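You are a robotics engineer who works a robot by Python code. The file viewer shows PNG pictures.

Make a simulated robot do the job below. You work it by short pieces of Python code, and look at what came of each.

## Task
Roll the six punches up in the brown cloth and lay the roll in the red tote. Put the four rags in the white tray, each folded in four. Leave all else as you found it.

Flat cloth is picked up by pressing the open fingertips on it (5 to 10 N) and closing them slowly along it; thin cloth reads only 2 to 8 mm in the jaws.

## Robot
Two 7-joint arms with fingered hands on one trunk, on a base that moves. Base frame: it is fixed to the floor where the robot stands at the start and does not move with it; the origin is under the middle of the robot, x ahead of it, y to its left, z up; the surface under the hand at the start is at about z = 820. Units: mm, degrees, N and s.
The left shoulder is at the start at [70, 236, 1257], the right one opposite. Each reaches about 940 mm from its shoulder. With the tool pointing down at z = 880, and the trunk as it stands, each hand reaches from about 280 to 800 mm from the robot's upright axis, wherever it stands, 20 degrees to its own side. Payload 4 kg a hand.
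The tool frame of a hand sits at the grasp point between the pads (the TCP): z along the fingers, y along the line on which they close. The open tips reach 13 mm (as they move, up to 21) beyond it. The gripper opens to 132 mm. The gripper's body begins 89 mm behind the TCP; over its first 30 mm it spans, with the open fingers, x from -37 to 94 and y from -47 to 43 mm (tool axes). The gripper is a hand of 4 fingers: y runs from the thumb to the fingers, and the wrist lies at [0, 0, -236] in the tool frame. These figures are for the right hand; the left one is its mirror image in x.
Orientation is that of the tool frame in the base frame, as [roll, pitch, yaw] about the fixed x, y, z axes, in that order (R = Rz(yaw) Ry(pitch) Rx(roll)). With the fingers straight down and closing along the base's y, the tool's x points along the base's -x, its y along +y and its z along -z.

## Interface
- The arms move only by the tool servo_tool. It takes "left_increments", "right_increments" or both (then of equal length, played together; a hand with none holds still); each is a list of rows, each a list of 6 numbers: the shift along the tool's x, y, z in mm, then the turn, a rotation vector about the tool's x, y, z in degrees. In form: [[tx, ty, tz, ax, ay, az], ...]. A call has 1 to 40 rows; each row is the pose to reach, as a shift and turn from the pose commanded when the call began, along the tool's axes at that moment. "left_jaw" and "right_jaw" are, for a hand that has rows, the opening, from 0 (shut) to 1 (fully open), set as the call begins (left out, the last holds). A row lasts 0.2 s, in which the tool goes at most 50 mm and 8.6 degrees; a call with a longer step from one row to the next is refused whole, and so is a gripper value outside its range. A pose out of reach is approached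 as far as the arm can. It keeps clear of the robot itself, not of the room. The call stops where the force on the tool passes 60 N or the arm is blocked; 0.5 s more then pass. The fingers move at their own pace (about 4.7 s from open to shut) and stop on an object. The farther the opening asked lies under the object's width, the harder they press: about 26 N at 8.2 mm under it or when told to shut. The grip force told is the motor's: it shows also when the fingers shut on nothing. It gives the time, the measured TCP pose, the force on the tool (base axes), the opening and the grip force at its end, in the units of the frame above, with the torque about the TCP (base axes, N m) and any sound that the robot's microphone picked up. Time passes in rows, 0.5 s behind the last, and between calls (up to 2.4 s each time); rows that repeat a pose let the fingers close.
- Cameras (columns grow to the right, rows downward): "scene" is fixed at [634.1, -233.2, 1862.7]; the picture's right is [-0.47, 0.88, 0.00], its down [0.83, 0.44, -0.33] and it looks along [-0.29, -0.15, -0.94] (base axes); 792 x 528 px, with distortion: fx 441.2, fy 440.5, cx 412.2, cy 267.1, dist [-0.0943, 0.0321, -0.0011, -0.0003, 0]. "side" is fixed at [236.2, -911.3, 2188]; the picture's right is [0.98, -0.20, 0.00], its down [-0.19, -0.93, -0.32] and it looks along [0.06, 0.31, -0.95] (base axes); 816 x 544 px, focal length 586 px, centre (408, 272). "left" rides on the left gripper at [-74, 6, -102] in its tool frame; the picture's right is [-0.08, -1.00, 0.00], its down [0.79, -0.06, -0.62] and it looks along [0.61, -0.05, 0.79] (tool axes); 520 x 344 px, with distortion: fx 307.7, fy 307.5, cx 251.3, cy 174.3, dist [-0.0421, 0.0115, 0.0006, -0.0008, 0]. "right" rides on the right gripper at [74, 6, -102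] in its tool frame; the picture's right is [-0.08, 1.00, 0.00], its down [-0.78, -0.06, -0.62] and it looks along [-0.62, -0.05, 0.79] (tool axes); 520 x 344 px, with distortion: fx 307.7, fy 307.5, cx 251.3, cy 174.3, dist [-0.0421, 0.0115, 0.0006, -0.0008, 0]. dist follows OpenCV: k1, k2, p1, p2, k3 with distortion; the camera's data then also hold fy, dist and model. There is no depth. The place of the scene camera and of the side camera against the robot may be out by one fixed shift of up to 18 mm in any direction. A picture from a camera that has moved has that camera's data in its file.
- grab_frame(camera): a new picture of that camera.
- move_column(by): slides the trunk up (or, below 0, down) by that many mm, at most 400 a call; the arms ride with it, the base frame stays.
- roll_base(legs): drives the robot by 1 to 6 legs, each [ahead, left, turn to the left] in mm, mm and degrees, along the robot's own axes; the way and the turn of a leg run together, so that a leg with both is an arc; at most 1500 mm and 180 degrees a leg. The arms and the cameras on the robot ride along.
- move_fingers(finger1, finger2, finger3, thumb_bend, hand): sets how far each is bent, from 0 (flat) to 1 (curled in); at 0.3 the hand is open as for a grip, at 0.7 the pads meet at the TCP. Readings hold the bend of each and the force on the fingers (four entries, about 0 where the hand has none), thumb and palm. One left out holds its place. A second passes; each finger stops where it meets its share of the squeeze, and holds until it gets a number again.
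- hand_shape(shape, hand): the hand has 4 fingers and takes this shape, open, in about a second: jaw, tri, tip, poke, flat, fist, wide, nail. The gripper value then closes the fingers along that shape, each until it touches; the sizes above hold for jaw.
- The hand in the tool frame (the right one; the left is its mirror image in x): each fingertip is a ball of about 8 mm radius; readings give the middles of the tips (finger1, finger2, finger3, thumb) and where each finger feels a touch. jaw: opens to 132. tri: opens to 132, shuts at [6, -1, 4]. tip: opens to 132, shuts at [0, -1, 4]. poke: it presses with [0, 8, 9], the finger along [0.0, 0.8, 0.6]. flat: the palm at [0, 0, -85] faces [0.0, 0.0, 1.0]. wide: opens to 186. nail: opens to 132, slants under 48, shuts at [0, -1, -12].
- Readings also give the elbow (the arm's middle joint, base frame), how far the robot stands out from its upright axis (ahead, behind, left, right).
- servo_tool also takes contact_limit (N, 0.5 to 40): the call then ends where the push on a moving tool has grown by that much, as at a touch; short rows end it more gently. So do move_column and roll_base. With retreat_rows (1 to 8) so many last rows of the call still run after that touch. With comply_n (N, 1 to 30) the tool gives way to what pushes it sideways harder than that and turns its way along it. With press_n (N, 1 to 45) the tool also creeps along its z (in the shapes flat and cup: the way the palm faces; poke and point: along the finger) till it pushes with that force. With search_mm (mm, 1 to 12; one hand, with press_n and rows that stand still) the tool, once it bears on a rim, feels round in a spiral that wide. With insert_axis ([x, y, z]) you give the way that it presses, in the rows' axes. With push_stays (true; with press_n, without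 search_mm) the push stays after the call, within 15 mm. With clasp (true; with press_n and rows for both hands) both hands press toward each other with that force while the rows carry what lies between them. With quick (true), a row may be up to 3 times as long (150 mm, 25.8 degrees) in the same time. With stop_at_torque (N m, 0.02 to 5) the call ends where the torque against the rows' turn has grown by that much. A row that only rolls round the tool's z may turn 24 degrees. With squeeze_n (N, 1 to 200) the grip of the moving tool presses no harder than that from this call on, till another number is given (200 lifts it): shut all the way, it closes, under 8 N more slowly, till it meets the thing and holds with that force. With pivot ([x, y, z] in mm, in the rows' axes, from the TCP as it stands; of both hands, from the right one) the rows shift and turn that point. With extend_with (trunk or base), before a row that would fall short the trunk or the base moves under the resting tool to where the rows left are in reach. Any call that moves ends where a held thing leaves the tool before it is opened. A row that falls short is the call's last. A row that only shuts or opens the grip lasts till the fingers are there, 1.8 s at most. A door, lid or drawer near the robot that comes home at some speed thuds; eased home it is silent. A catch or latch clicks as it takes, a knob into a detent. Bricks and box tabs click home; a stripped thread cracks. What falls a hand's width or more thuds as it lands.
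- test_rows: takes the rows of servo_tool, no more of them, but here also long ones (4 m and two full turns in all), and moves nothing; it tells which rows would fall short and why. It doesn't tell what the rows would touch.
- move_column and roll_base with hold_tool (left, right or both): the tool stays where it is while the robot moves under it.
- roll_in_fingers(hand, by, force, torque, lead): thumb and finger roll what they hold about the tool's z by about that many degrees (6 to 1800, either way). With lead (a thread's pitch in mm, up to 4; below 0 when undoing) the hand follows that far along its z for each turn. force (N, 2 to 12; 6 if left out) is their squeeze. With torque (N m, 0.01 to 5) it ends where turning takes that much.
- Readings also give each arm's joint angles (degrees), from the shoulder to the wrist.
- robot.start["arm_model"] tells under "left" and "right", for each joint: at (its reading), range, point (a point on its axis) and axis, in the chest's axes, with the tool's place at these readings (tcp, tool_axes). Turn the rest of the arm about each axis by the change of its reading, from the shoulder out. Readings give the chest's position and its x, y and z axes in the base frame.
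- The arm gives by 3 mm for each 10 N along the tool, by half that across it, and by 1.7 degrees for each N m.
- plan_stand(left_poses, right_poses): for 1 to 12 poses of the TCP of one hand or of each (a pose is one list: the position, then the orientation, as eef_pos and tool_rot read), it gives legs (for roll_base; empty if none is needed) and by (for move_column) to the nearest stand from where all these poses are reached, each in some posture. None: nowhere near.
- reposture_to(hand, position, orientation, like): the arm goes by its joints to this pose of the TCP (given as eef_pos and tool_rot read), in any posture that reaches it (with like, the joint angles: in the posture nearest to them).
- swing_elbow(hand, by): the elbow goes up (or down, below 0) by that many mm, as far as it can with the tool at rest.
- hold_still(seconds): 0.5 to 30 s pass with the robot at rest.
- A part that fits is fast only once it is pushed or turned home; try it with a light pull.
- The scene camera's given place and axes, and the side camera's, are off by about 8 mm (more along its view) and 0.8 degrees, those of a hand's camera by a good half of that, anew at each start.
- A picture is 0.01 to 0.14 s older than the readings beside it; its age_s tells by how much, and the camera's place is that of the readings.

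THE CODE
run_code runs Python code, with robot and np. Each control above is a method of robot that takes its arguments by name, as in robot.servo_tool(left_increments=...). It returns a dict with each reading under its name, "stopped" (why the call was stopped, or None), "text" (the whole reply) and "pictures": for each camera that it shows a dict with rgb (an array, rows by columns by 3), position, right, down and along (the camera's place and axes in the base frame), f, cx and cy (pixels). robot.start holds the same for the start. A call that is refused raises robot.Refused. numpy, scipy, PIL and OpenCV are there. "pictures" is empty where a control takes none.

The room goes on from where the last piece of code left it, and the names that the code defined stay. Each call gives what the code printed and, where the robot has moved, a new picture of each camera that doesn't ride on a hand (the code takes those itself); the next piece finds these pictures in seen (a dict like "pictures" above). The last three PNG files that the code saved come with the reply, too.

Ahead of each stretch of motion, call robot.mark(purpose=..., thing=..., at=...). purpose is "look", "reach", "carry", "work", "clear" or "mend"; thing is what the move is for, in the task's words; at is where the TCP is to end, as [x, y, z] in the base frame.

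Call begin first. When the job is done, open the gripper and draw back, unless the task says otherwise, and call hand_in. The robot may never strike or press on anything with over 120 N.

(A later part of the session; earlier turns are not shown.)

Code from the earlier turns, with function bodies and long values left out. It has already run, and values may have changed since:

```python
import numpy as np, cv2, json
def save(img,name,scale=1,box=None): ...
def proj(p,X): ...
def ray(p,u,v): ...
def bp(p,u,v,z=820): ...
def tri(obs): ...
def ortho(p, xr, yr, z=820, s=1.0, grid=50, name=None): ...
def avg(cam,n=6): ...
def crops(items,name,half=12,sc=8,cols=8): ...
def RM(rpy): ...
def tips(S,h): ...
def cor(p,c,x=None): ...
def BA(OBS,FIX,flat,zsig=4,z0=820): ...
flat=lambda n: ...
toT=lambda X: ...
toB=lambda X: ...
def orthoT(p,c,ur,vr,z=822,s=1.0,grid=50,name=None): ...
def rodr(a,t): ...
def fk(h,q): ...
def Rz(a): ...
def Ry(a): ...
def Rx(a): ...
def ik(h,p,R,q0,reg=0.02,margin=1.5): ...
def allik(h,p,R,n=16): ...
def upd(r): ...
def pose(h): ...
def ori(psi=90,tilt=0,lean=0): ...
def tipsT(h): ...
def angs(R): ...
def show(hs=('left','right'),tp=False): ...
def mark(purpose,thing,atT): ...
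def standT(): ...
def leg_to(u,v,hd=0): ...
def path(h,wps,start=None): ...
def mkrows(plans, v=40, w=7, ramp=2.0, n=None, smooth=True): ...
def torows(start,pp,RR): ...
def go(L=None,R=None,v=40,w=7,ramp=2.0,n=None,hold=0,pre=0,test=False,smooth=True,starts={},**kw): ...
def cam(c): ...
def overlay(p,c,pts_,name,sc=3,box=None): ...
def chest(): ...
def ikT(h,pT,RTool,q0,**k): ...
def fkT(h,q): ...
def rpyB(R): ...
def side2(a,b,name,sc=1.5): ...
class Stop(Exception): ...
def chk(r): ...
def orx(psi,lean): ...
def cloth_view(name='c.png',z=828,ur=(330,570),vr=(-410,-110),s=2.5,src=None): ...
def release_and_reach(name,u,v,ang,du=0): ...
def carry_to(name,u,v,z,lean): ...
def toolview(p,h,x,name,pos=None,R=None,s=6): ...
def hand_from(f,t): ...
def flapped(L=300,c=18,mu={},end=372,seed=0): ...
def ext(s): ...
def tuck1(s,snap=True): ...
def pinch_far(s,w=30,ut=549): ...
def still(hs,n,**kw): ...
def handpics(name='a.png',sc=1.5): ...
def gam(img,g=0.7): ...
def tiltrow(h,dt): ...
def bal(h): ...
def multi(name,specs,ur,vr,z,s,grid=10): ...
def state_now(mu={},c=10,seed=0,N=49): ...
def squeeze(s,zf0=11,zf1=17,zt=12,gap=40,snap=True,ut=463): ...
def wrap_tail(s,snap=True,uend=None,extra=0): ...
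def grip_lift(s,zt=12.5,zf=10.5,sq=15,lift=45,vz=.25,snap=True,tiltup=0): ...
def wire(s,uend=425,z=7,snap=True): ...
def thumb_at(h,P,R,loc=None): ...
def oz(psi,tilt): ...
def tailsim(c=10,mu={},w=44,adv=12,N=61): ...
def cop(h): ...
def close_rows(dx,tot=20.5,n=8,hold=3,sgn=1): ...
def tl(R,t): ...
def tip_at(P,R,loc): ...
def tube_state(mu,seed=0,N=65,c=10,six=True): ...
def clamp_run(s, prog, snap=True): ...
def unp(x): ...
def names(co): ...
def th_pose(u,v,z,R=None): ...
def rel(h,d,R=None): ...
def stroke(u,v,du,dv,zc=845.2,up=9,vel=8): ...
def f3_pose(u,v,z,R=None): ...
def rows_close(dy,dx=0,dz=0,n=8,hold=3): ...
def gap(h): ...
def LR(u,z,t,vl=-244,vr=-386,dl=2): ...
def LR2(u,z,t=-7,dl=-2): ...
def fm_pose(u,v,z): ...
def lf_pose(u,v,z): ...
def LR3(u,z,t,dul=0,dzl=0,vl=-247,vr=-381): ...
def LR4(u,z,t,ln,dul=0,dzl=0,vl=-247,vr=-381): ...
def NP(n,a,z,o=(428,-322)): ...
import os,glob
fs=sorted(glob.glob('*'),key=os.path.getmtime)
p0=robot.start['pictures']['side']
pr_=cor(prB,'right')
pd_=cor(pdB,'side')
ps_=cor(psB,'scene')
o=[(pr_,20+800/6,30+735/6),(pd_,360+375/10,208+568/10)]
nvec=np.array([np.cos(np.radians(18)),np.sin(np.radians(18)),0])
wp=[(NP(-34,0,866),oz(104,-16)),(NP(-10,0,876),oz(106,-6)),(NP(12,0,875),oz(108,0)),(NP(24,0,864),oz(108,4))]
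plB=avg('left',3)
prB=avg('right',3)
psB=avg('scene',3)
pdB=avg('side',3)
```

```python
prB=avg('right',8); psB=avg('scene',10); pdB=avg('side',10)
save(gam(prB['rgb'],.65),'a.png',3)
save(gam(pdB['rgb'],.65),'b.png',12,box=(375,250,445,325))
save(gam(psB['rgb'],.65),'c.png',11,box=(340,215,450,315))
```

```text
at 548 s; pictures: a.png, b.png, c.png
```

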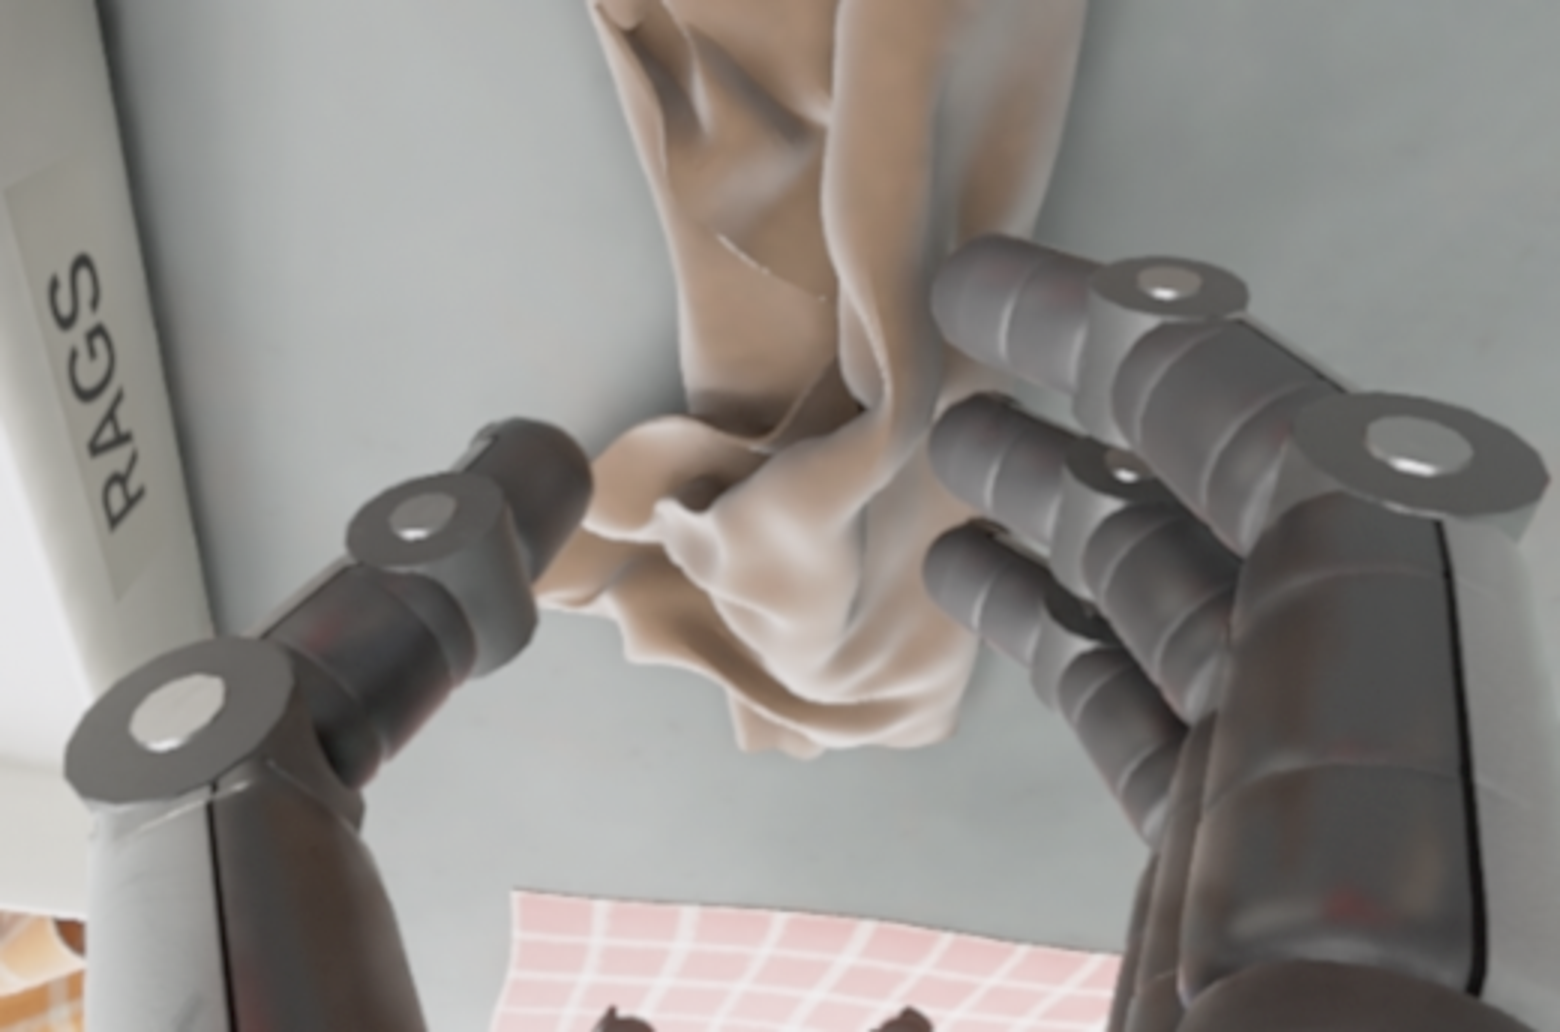

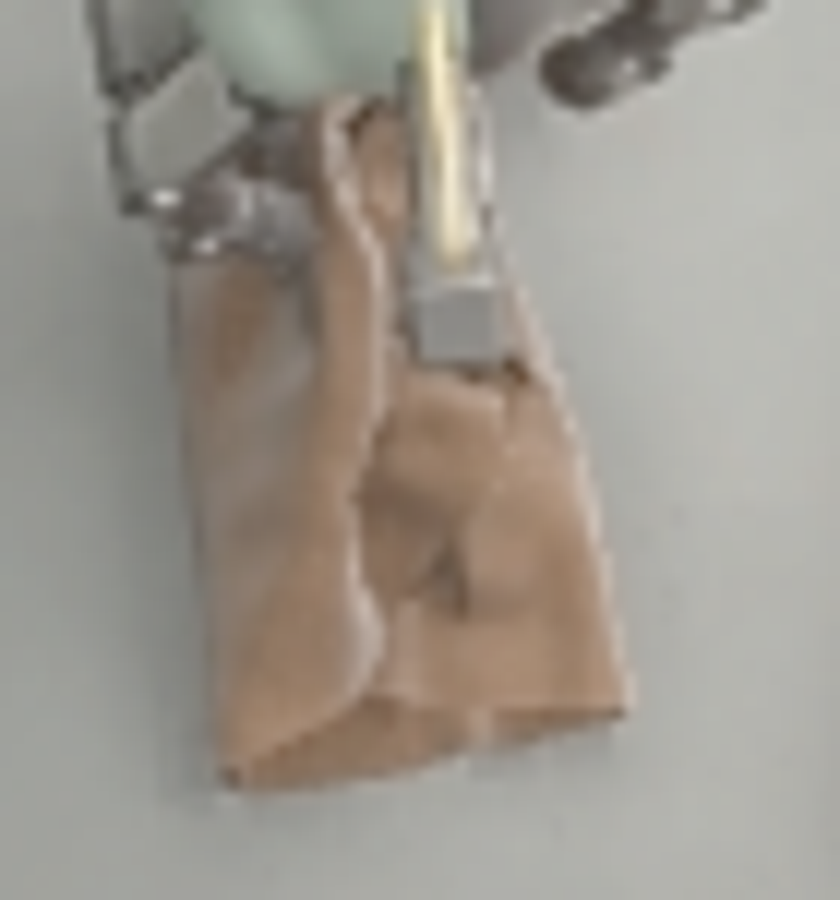

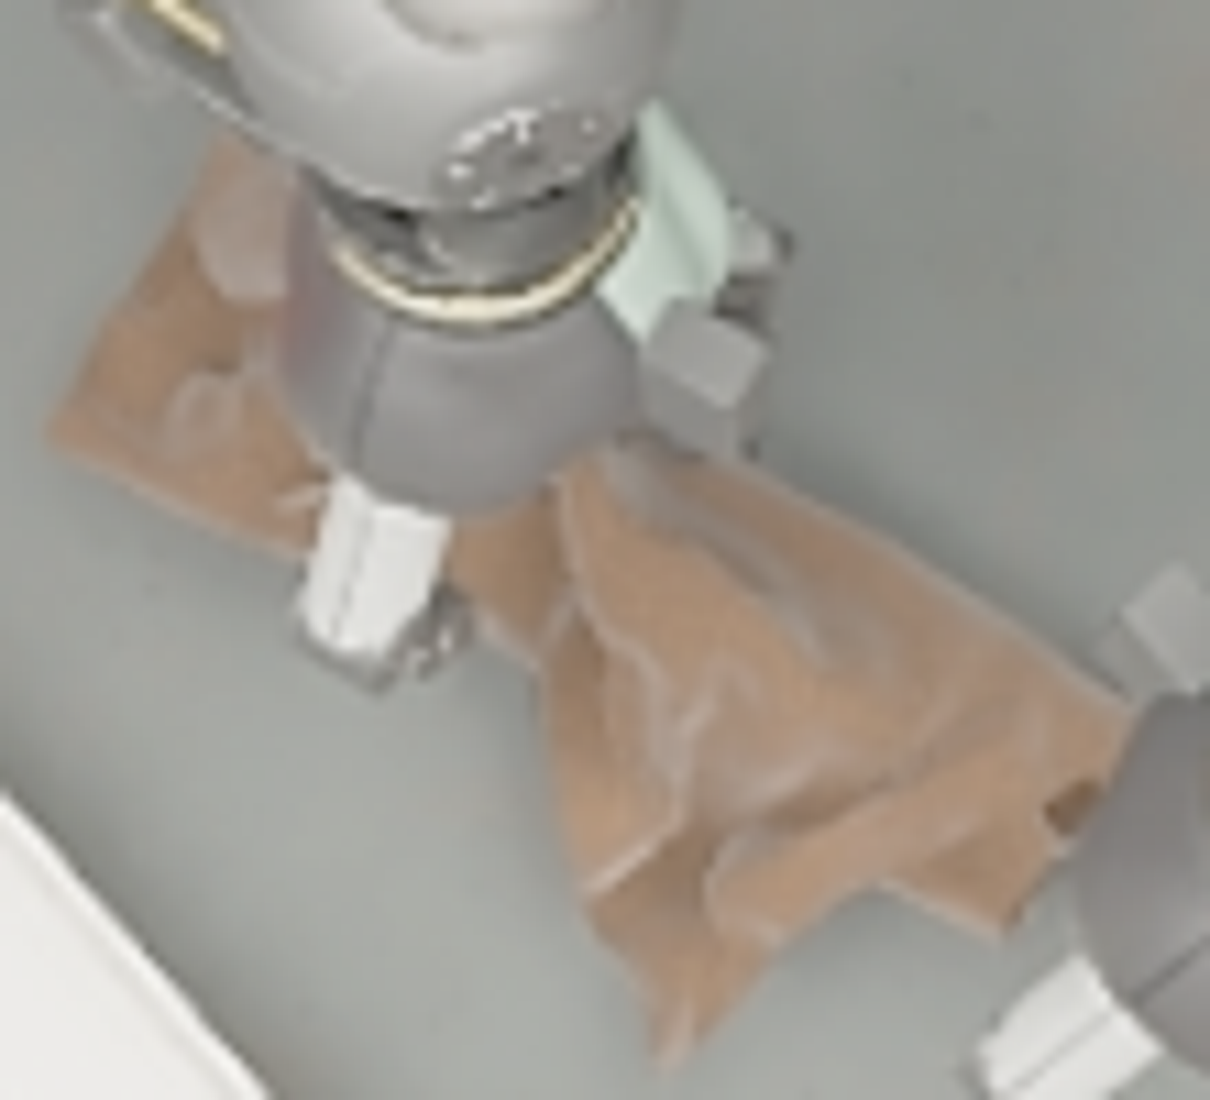

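```python
pr_=cor(prB,'right'); pd_=cor(pdB,'side'); ps_=cor(psB,'scene'); plB=avg('left',8); pl_=cor(plB,'left')
def triT(o):
    X,res=tri(o); return toT(X).round(1),np.round(res,1)
print('tipR',triT([(pr_,597/3,6/3),(ps_,340+278/11,215+505/11)]))
print('tipR',triT([(pr_,597/3,6/3),(ps_,340+278/11,215+505/11),(pd_,375+522/12,250+368/12)]))
print('tipL',triT([(pl_,130+958/4,60+362/4),(ps_,340+665/11,215+1065/11)]))
for nm,(x,y) in {'edge1':(720,237),'edge2':(825,300),'cornerfold':(705,135),'f2':(662,150),'farwall':(680,300),'ridge':(850,200)}.items():
    print(nm,[toT(bp(pr_,x/3,y/3,z)).round(0).tolist() for z in (830,845,860,875)])
save(gam(plB['rgb'],.6),'a.png',9,box=(230,210,350,310))
```

```text
tipR (array([ 501.4, -353.7,  847.2]), array([1.3, 1.3]))
tipR (array([ 499.7, -352.4,  851.9]), array([3.5, 1.6, 4.1]))
tipL (array([ 516.8, -206.9,  831.4]), array([0.4, 0.4]))
edge1 [[477.0, -318.0, 830.0], [478.0, -324.0, 845.0], [479.0, -330.0, 860.0], [480.0, -336.0, 875.0]]
edge2 [[455.0, -311.0, 830.0], [458.0, -317.0, 845.0], [461.0, -324.0, 860.0], [464.0, -330.0, 875.0]]
cornerfold [[484.0, -336.0, 830.0], [484.0, -340.0, 845.0], [484.0, -344.0, 860.0], [484.0, -348.0, 875.0]]
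f2 [[490.0, -331.0, 830.0], [490.0, -336.0, 845.0], [490.0, -340.0, 860.0], [489.0, -345.0, 875.0]]
farwall [[482.0, -305.0, 830.0], [482.0, -312.0, 845.0], [483.0, -319.0, 860.0], [483.0, -326.0, 875.0]]
ridge [[456.0, -331.0, 830.0], [459.0, -335.0, 845.0], [462.0, -340.0, 860.0], [464.0, -345.0, 875.0]]
at 548 s; pictures: a.png
```

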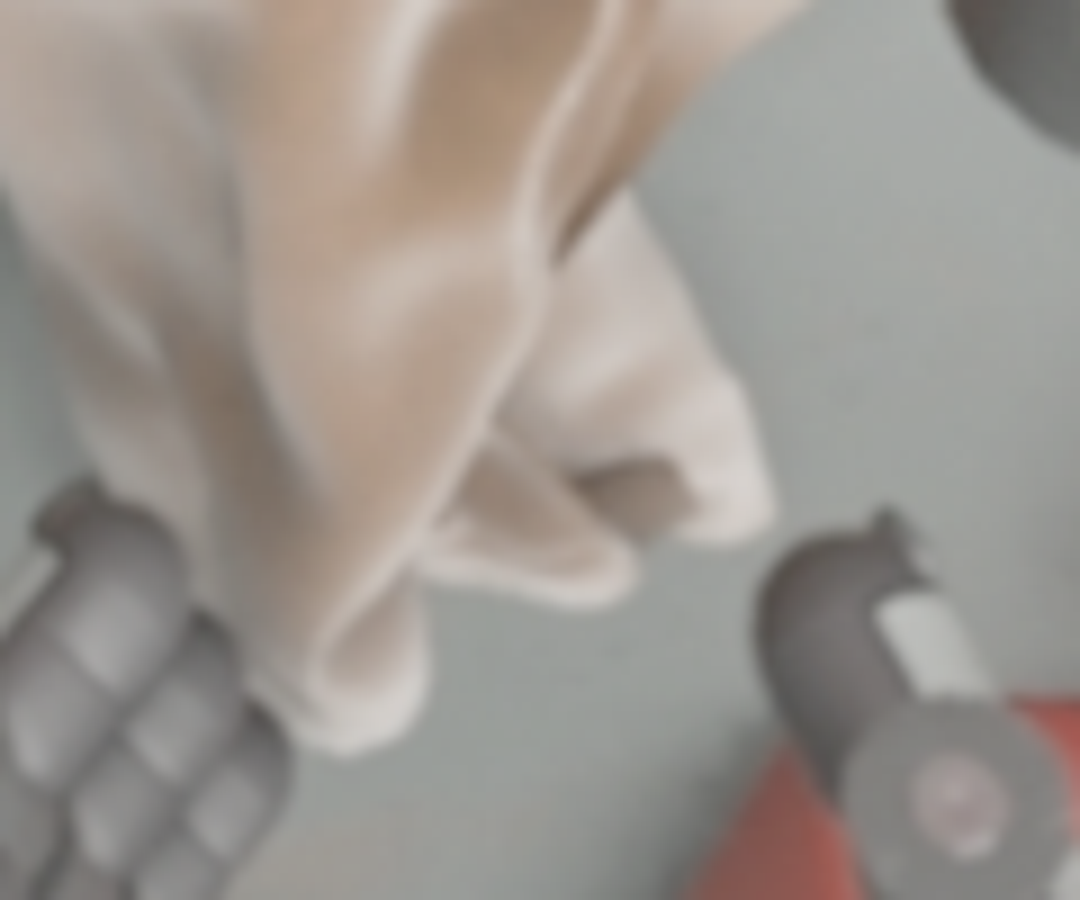

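```python
Rg=oz(108,0.5)
mark('reach','roll of punches',NP(25,0,834))
r=chk(go(R=[(NP(27,0,888),Rg),(NP(25,0,875),Rg)],n=6,right_jaw=0.62))
r=chk(go(R=[(NP(25,0,834),Rg)],v=9))
show(['right'],True)
r=chk(still(['right'],8,right_jaw=0,squeeze_n=9))
show(['right'],True); print(gap('right'),[round(float((np.array(t)-NP(0,0,0))@nvec),1) for t in tipsT('right')])
handpics('hp.png',1.5)
```

```text
right T [ 451.7 -313.9  834.5] psi,tilt,lean [108.1   0.7  -0.1] F [-0.1  0.9  0.5] w 79.9 g 0.2 ff [0.2, 0.1, 0.0, 0.0, 0.1, 0.0] q [  94.   11. -118.   81.  -64.    8.  -37.]
   tips [[22.7, 48.5, 4.8], [-0.4, 49.1, 5.1], [-23.1, 49.4, 4.9], [-0.2, -49.6, 3.7]] bend [0.45, 0.45, 0.45, 0.46] T [[412.6, -350.6, 830.3], [404.9, -328.8, 830.0], [397.6, -307.3, 830.2], [498.8, -298.3, 830.2]]
t 551.4 stopped None []
right T [ 452.2 -314.2  835. ] psi,tilt,lean [108.1   0.8  -0.1] F [-1.8  0.2  3.9] w 49.0 g 9.1 ff [0.1, 0.1, 0.1, 0.0, 0.8, 0.0] q [  94.   11. -118.   81.  -64.    9.  -37.]
   tips [[23.1, 19.7, 7.0], [0.9, 20.0, 5.4], [-23.9, 21.2, 6.9], [0.3, -50.8, 3.0]] bend [0.63, 0.62, 0.62, 0.46] T [[440.5, -342.3, 828.2], [433.4, -321.3, 829.9], [424.5, -298.1, 828.5], [500.5, -298.7, 831.3]]
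t 556.9 stopped None []
70.8 [5.6, 5.3, 4.1, 76.1]
at 557 s; pictures: scene, side, hp.png
```

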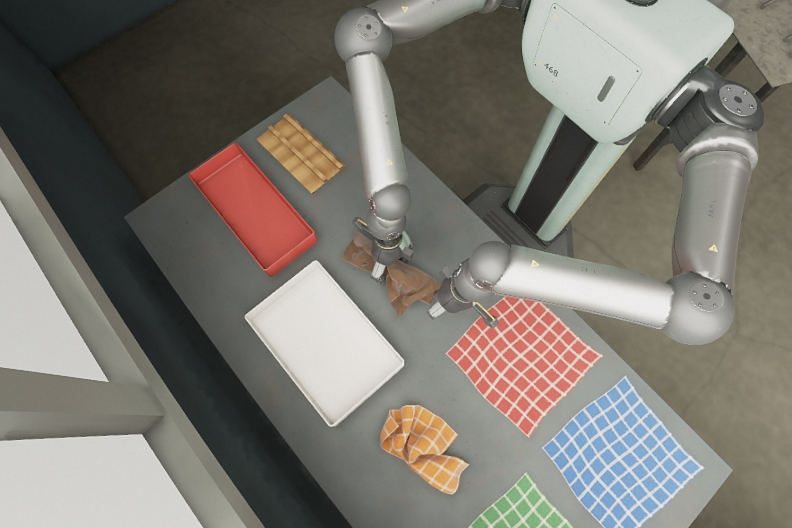

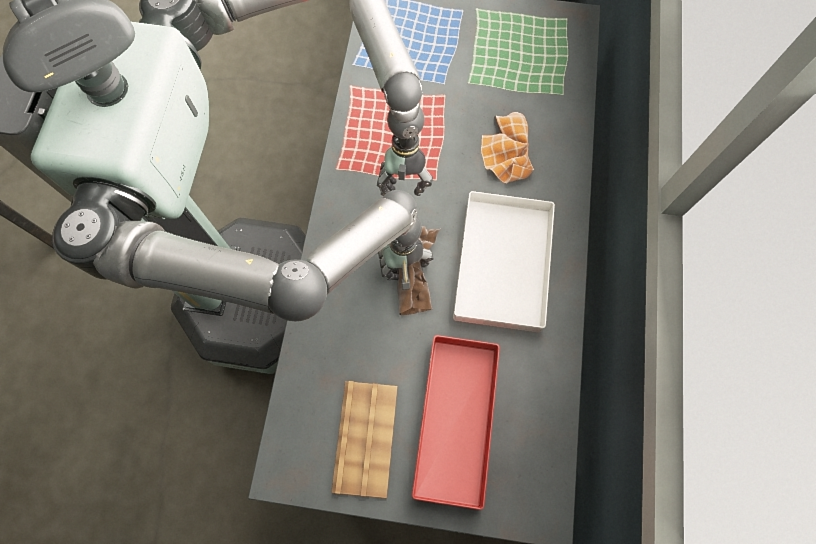

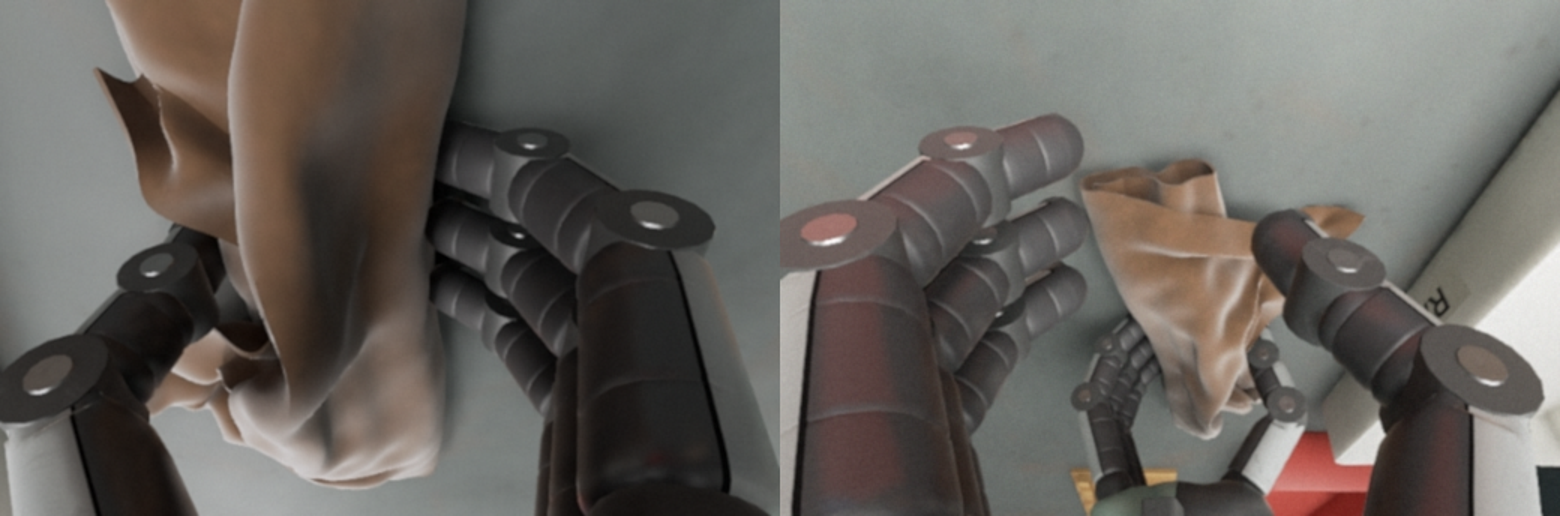

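```python
mark('carry','roll of punches',(394,-318,836))
r=chk(go(R=[((394,-318,835.5),oz(89,0.5))],L=[((415,-140,915),pose('left')[1])],v=10,w=3,hold=1))
show(['right'],True); print(gap('right'))
plB=avg('left',4); prB=avg('right',4); psB=avg('scene',4); pdB=avg('side',4)
save(gam(prB['rgb'],.7),'a.png',2.5)
save(gam(plB['rgb'],.7),'b.png',3)
multi('c.png',[(psB,'scene'),(pdB,'side')],(350,520),(-460,-160),830,3.0,grid=10)
```

```text
right T [ 393.8 -317.8  835.6] psi,tilt,lean [89.3  0.6  0.1] F [2.2 1.5 3.2] w 48.6 g 9.0 ff [0.0, 0.1, 0.1, 0.0, 0.8, 0.1] q [  92.   16. -113.   95.  -68.    0.  -11.]
   tips [[23.3, 19.0, 6.0], [0.9, 20.0, 5.4], [-22.9, 19.0, 6.3], [-0.1, -51.9, 3.1]] bend [0.63, 0.63, 0.63, 0.46] T [[374.5, -340.8, 829.8], [373.8, -318.4, 830.4], [375.0, -294.6, 829.5], [445.7, -318.3, 832.0]]
t 559.3 stopped None []
71.9
at 559 s; pictures: scene, side, a.png, b.png, c.png
```

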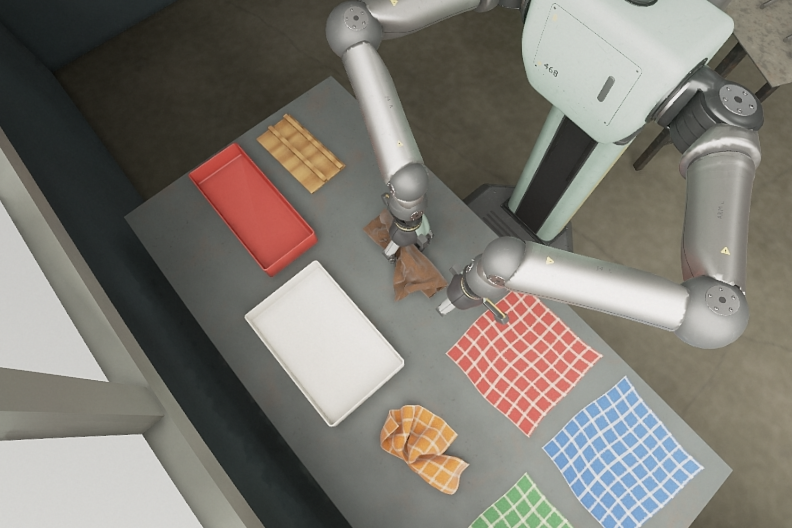

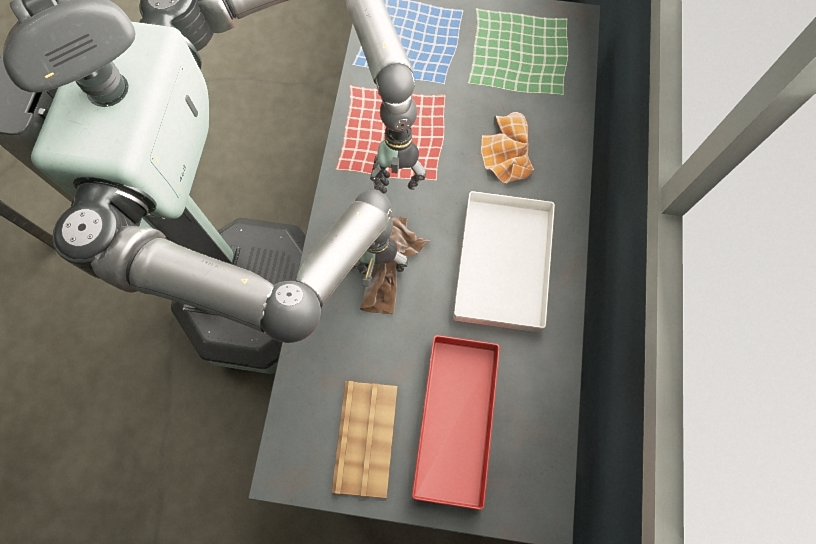

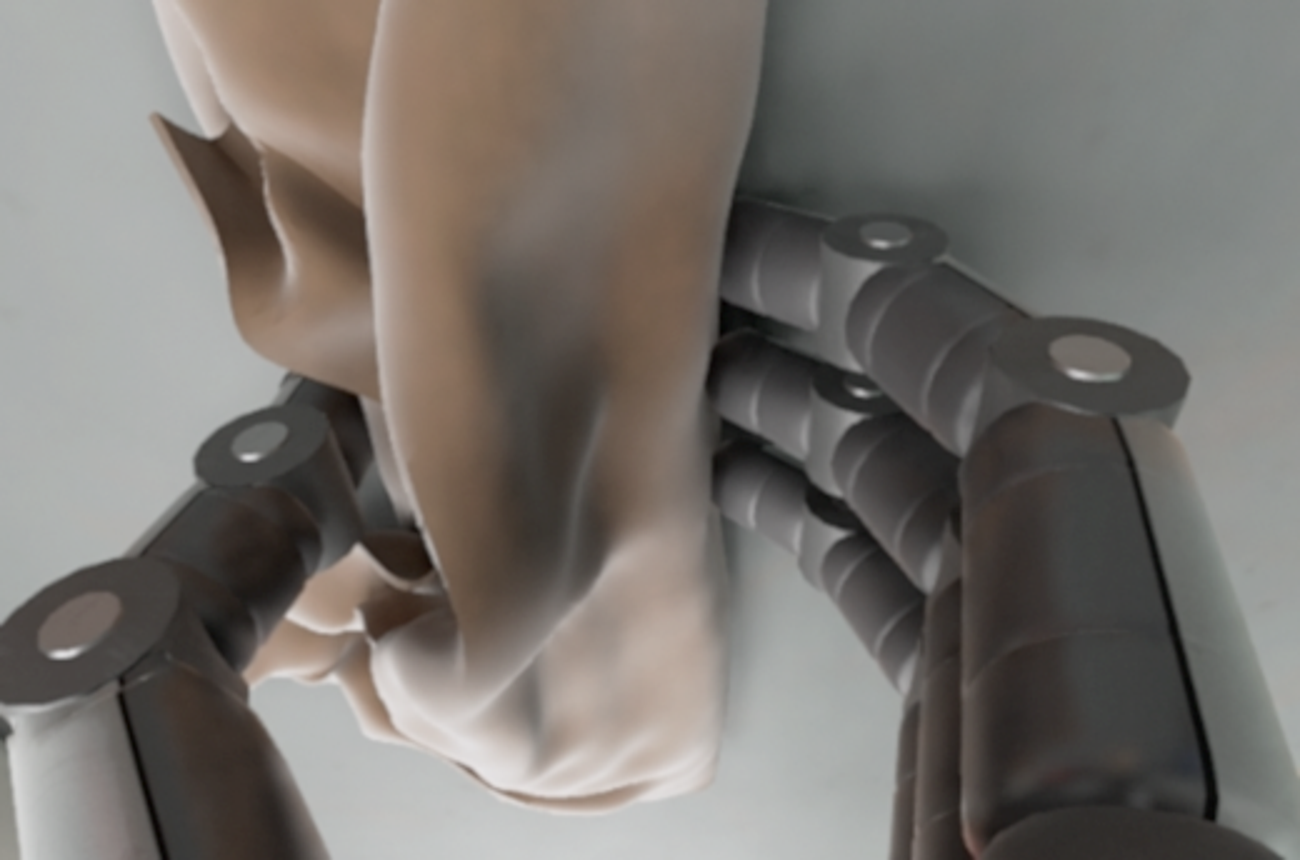

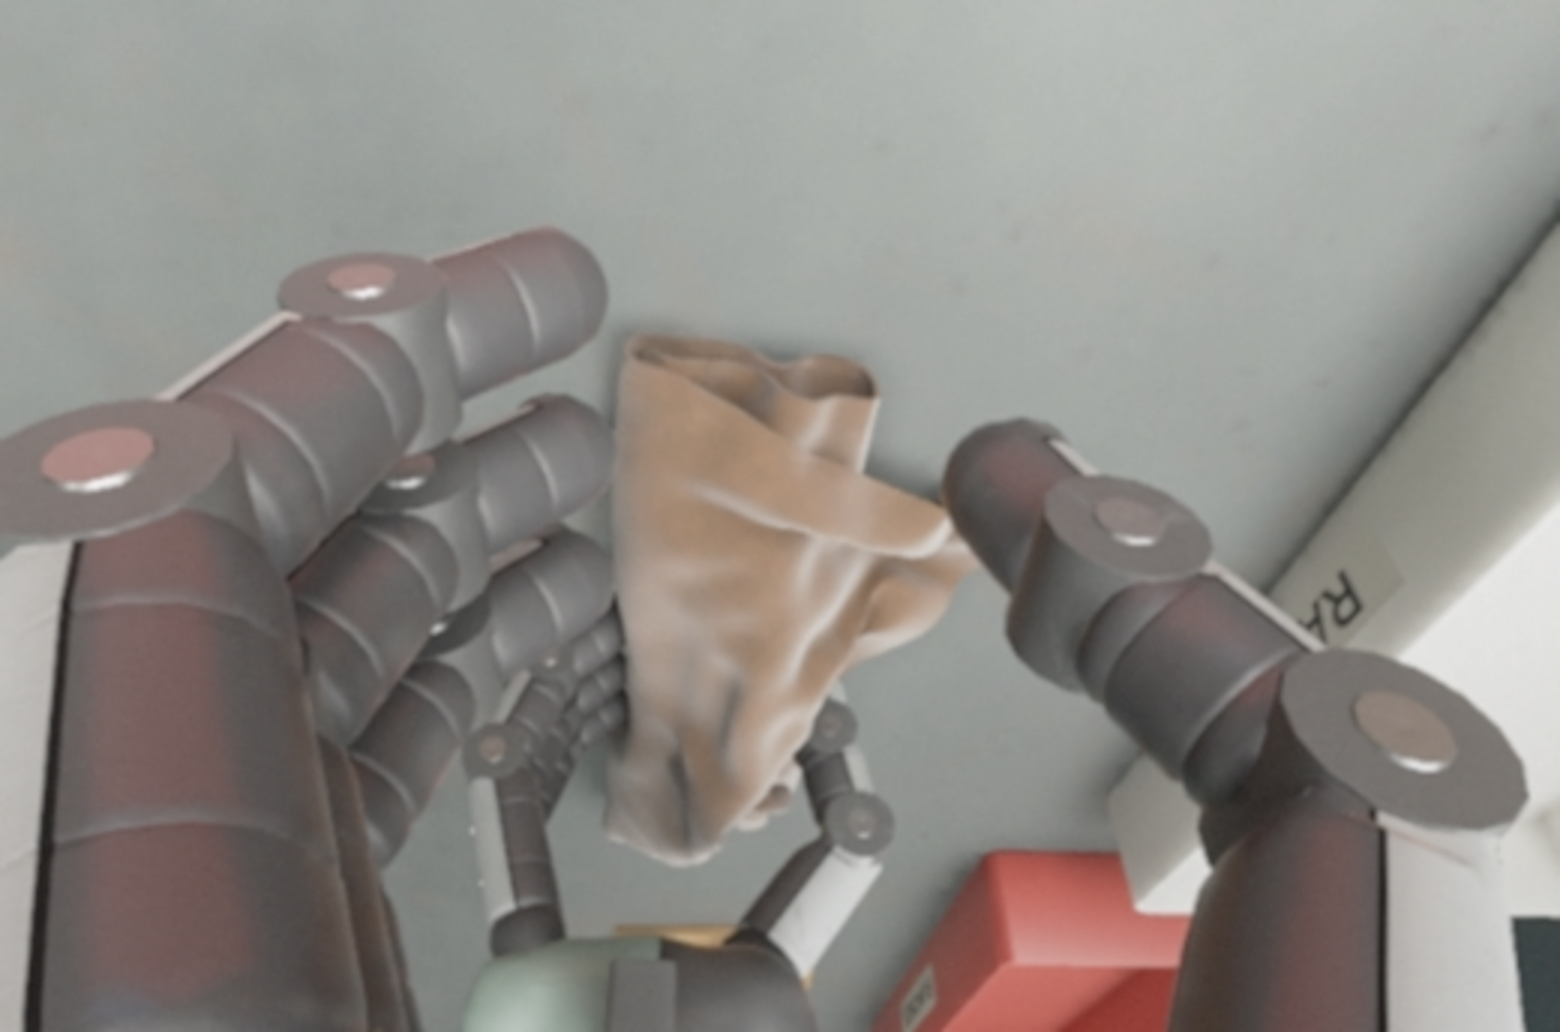

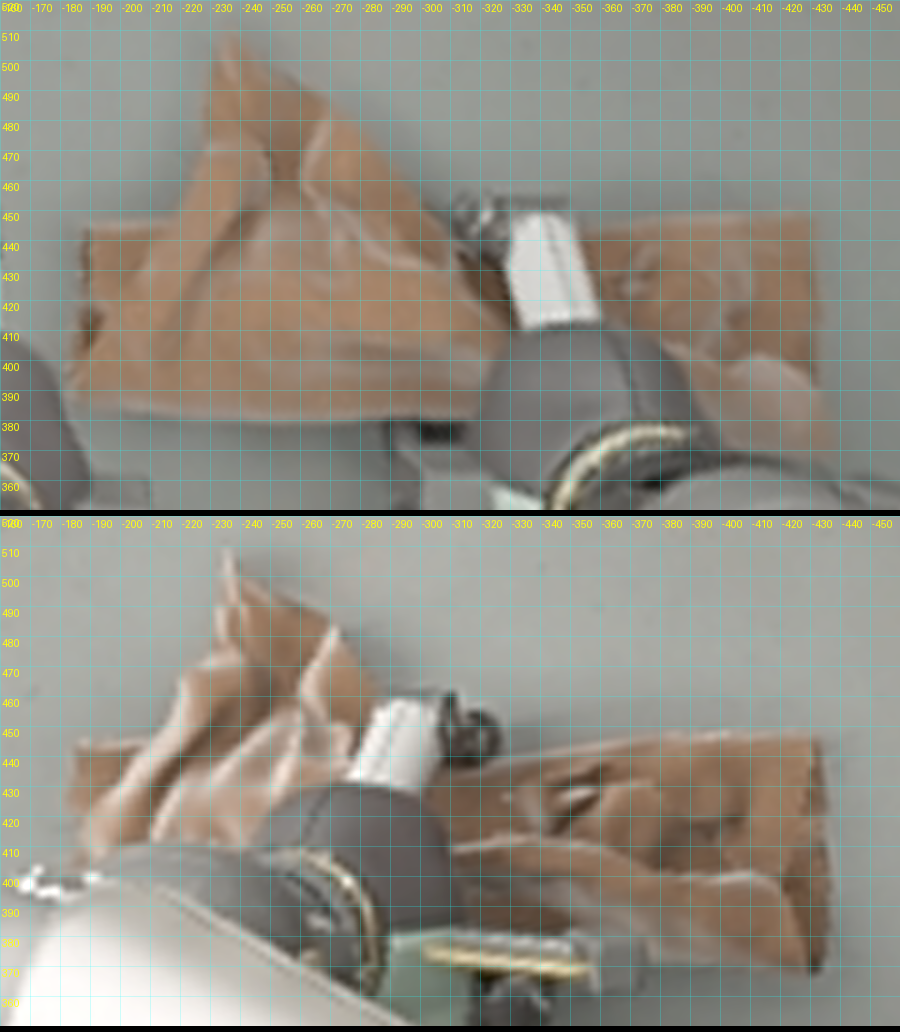

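```python
prC=prB
mark('clear','roll of punches',(412,-345,915))
r=chk(go(R=[((396,-318,836),oz(89,0.5))],n=3,right_jaw=0.56))
r=chk(go(R=[((402,-322,870),oz(89,0.5)),((412,-350,918),oz(100,0.5))],v=20))
show(['right'],True)
plB=avg('left',4); prB=avg('right',6); psB=avg('scene',6); pdB=avg('side',6)
save(gam(prB['rgb'],.7),'a.png',3)
save(gam(plB['rgb'],.7),'b.png',6,box=(170,100,370,310))
```

```text
right T [ 412.5 -349.9  917.9] psi,tilt,lean [100.2   0.7  -0. ] F [-0.2  0.9  0.5] w 73.4 g 0.1 ff [0.0, 0.0, 0.0, 0.0, 0.0, 0.0] q [ 102.   22. -112.   99.  -71.    9.  -24.]
   tips [[23.5, 45.2, 5.8], [0.0, 44.9, 4.7], [-23.6, 44.2, 5.1], [-0.2, -47.2, 3.2]] bend [0.48, 0.47, 0.48, 0.48] T [[372.1, -381.0, 912.6], [368.3, -357.8, 913.7], [364.8, -334.5, 913.4], [458.9, -341.3, 914.1]]
t 562.4 stopped None []
at 562 s; pictures: scene, side, a.png, b.png
```

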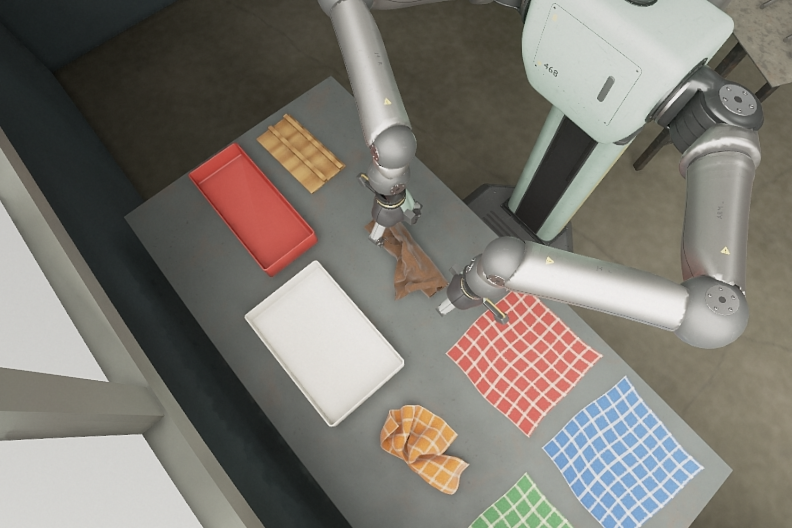

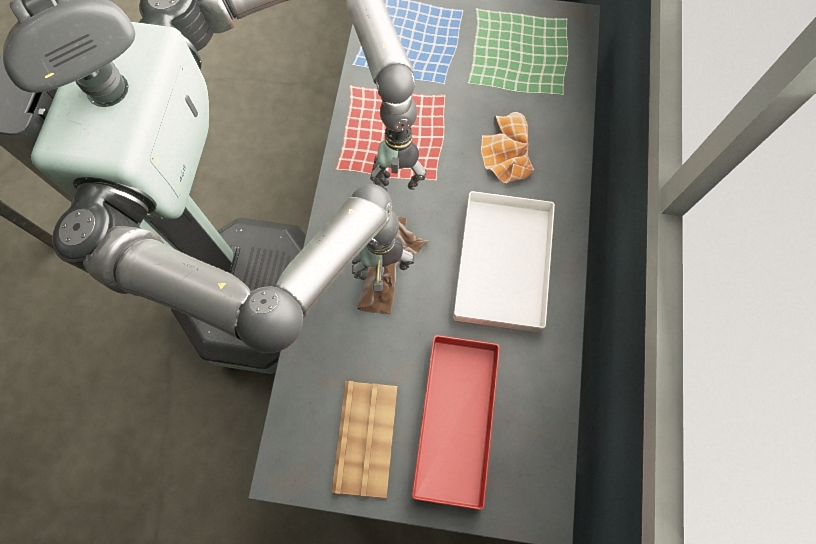

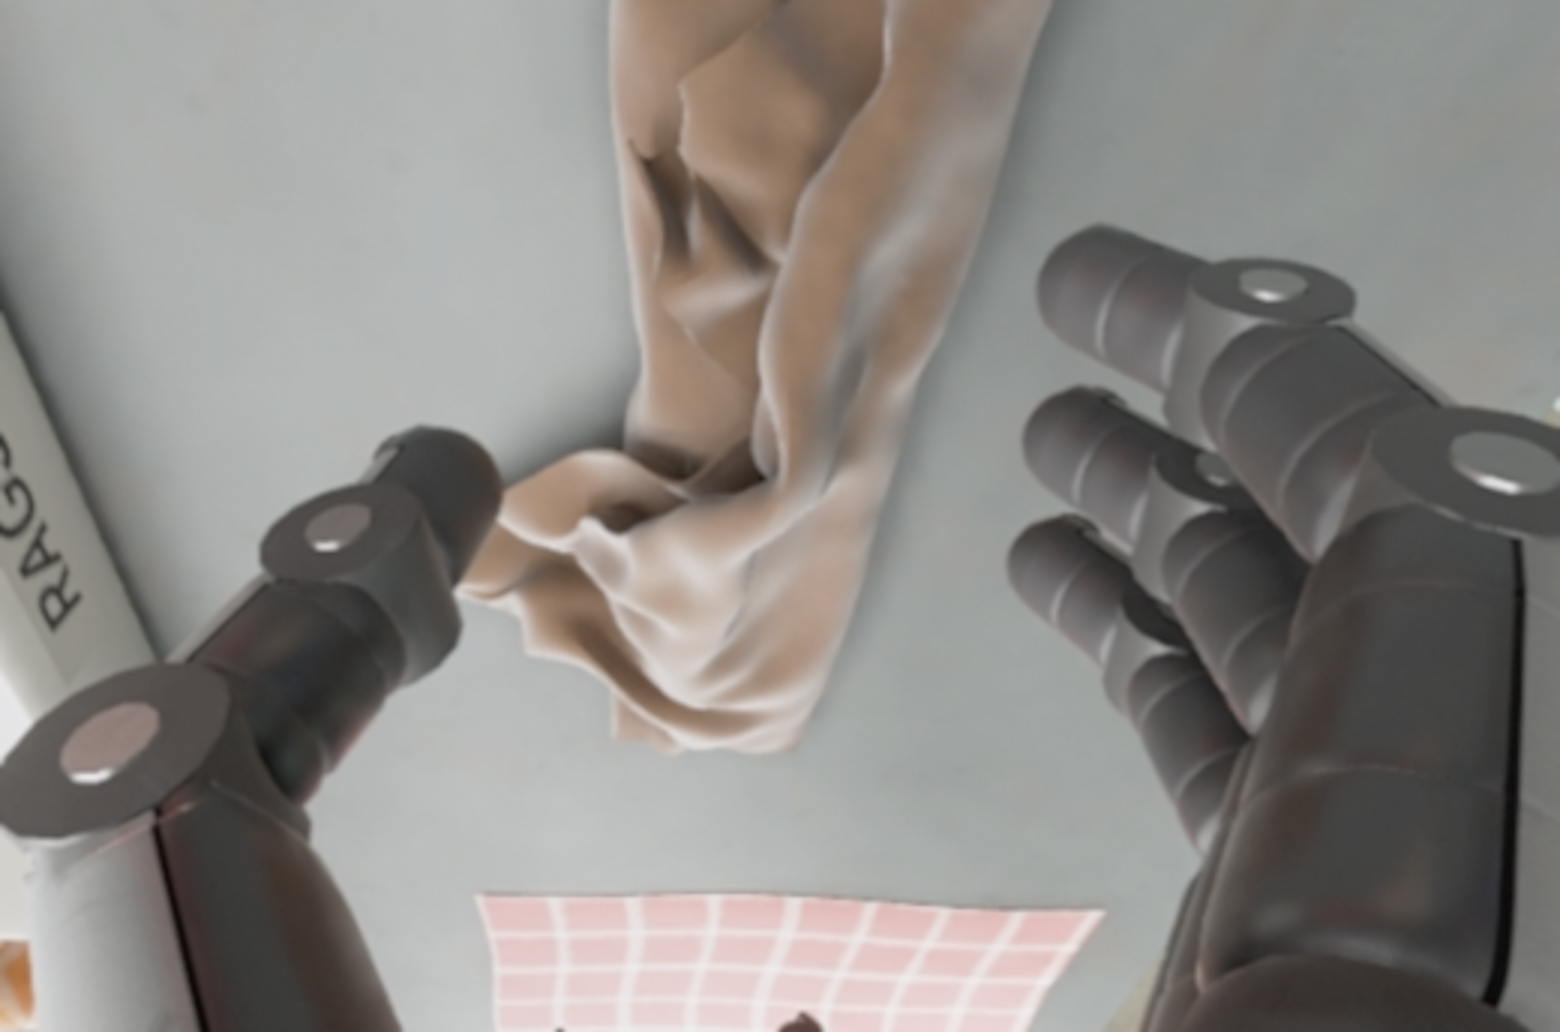

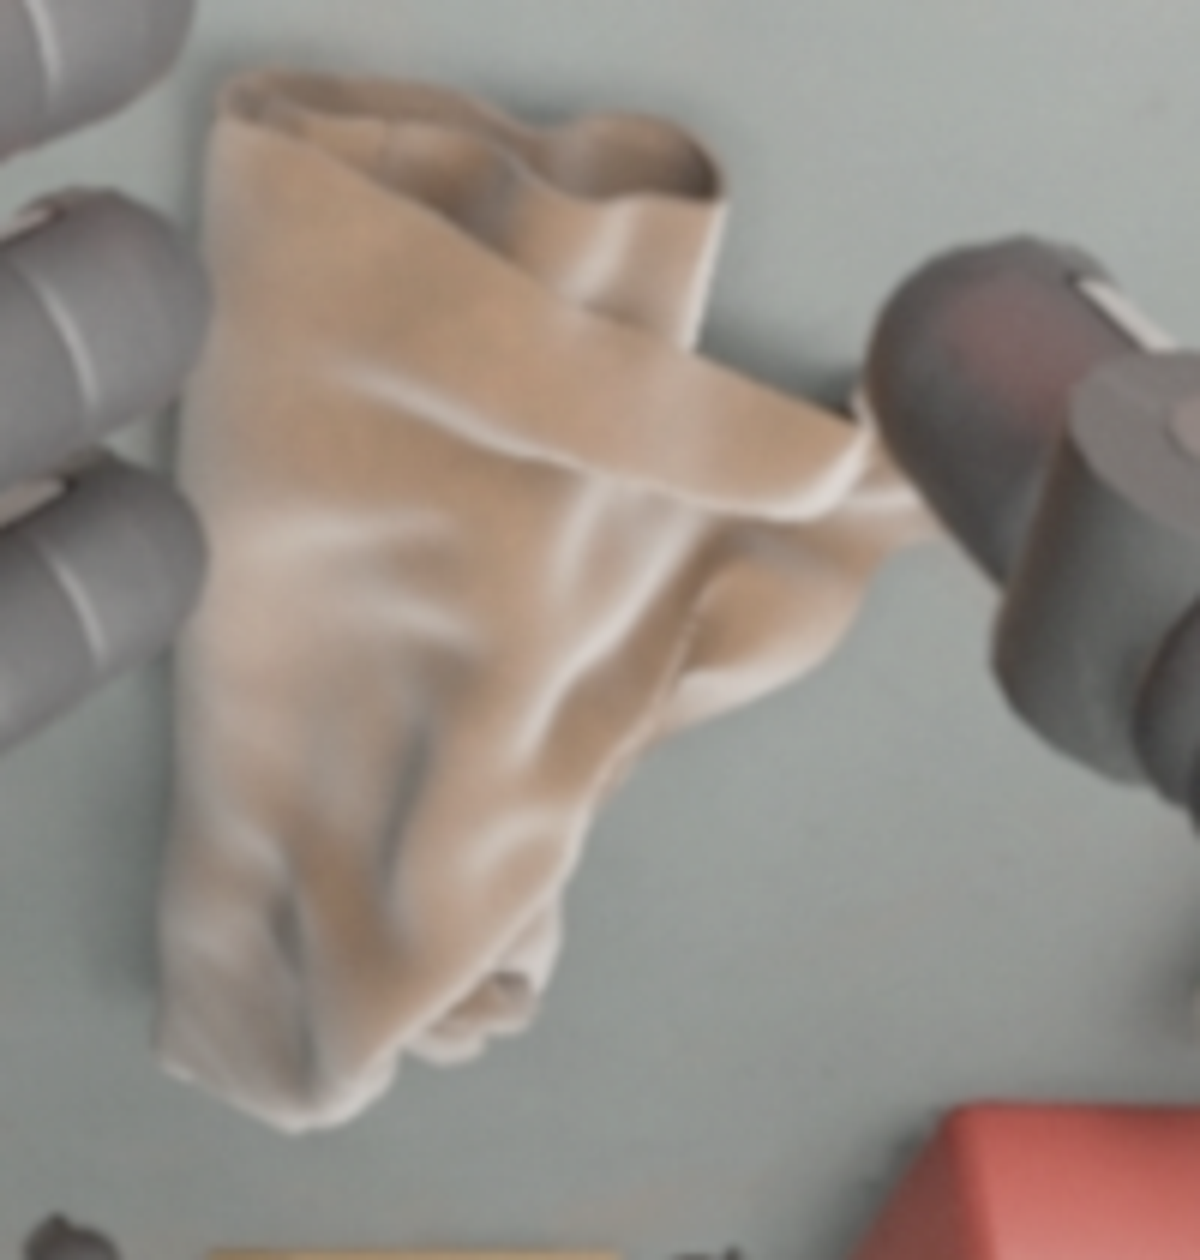

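```python
pr_=cor(prB,'right'); pd_=cor(pdB,'side'); ps_=cor(psB,'scene'); pl_=cor(plB,'left')
for nm,(x,y) in {'tip':(630,143),'bump':(683,85),'bump2':(683,155),'cfold':(685,255),'edge':(665,300),'edge2':(745,395),'far1':(612,60),'far2':(640,350),'near':(930,350),'ridge':(770,300),'ridge2':(885,60)}.items():
    print(nm,[toT(bp(pr_,x/3,y/3,z)).round(0).tolist() for z in (830,845,860,875)])
multi('c.png',[(psB,'scene'),(pdB,'side'),(prB,'right')],(350,520),(-460,-160),848,3.5,grid=10)
save(gam(pdB['rgb'],.65),'b.png',14,box=(350,265,410,322))
```

```text
tip [[439.0, -369.0, 830.0], [437.0, -373.0, 845.0], [436.0, -377.0, 860.0], [435.0, -382.0, 875.0]]
bump [[429.0, -381.0, 830.0], [428.0, -384.0, 845.0], [428.0, -387.0, 860.0], [427.0, -391.0, 875.0]]
bump2 [[428.0, -367.0, 830.0], [428.0, -372.0, 845.0], [427.0, -376.0, 860.0], [427.0, -381.0, 875.0]]
cfold [[427.0, -346.0, 830.0], [426.0, -352.0, 845.0], [426.0, -358.0, 860.0], [425.0, -365.0, 875.0]]
edge [[430.0, -336.0, 830.0], [430.0, -342.0, 845.0], [429.0, -349.0, 860.0], [428.0, -356.0, 875.0]]
edge2 [[410.0, -313.0, 830.0], [411.0, -322.0, 845.0], [412.0, -330.0, 860.0], [413.0, -339.0, 875.0]]
far1 [[443.0, -384.0, 830.0], [441.0, -387.0, 845.0], [439.0, -390.0, 860.0], [438.0, -393.0, 875.0]]
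far2 [[436.0, -323.0, 830.0], [434.0, -331.0, 845.0], [433.0, -339.0, 860.0], [432.0, -346.0, 875.0]]
near [[369.0, -329.0, 830.0], [373.0, -337.0, 845.0], [377.0, -344.0, 860.0], [381.0, -351.0, 875.0]]
ridge [[407.0, -338.0, 830.0], [408.0, -345.0, 845.0], [409.0, -351.0, 860.0], [411.0, -358.0, 875.0]]
ridge2 [[391.0, -389.0, 830.0], [393.0, -392.0, 845.0], [396.0, -394.0, 860.0], [398.0, -397.0, 875.0]]
at 562 s; pictures: c.png, b.png
```

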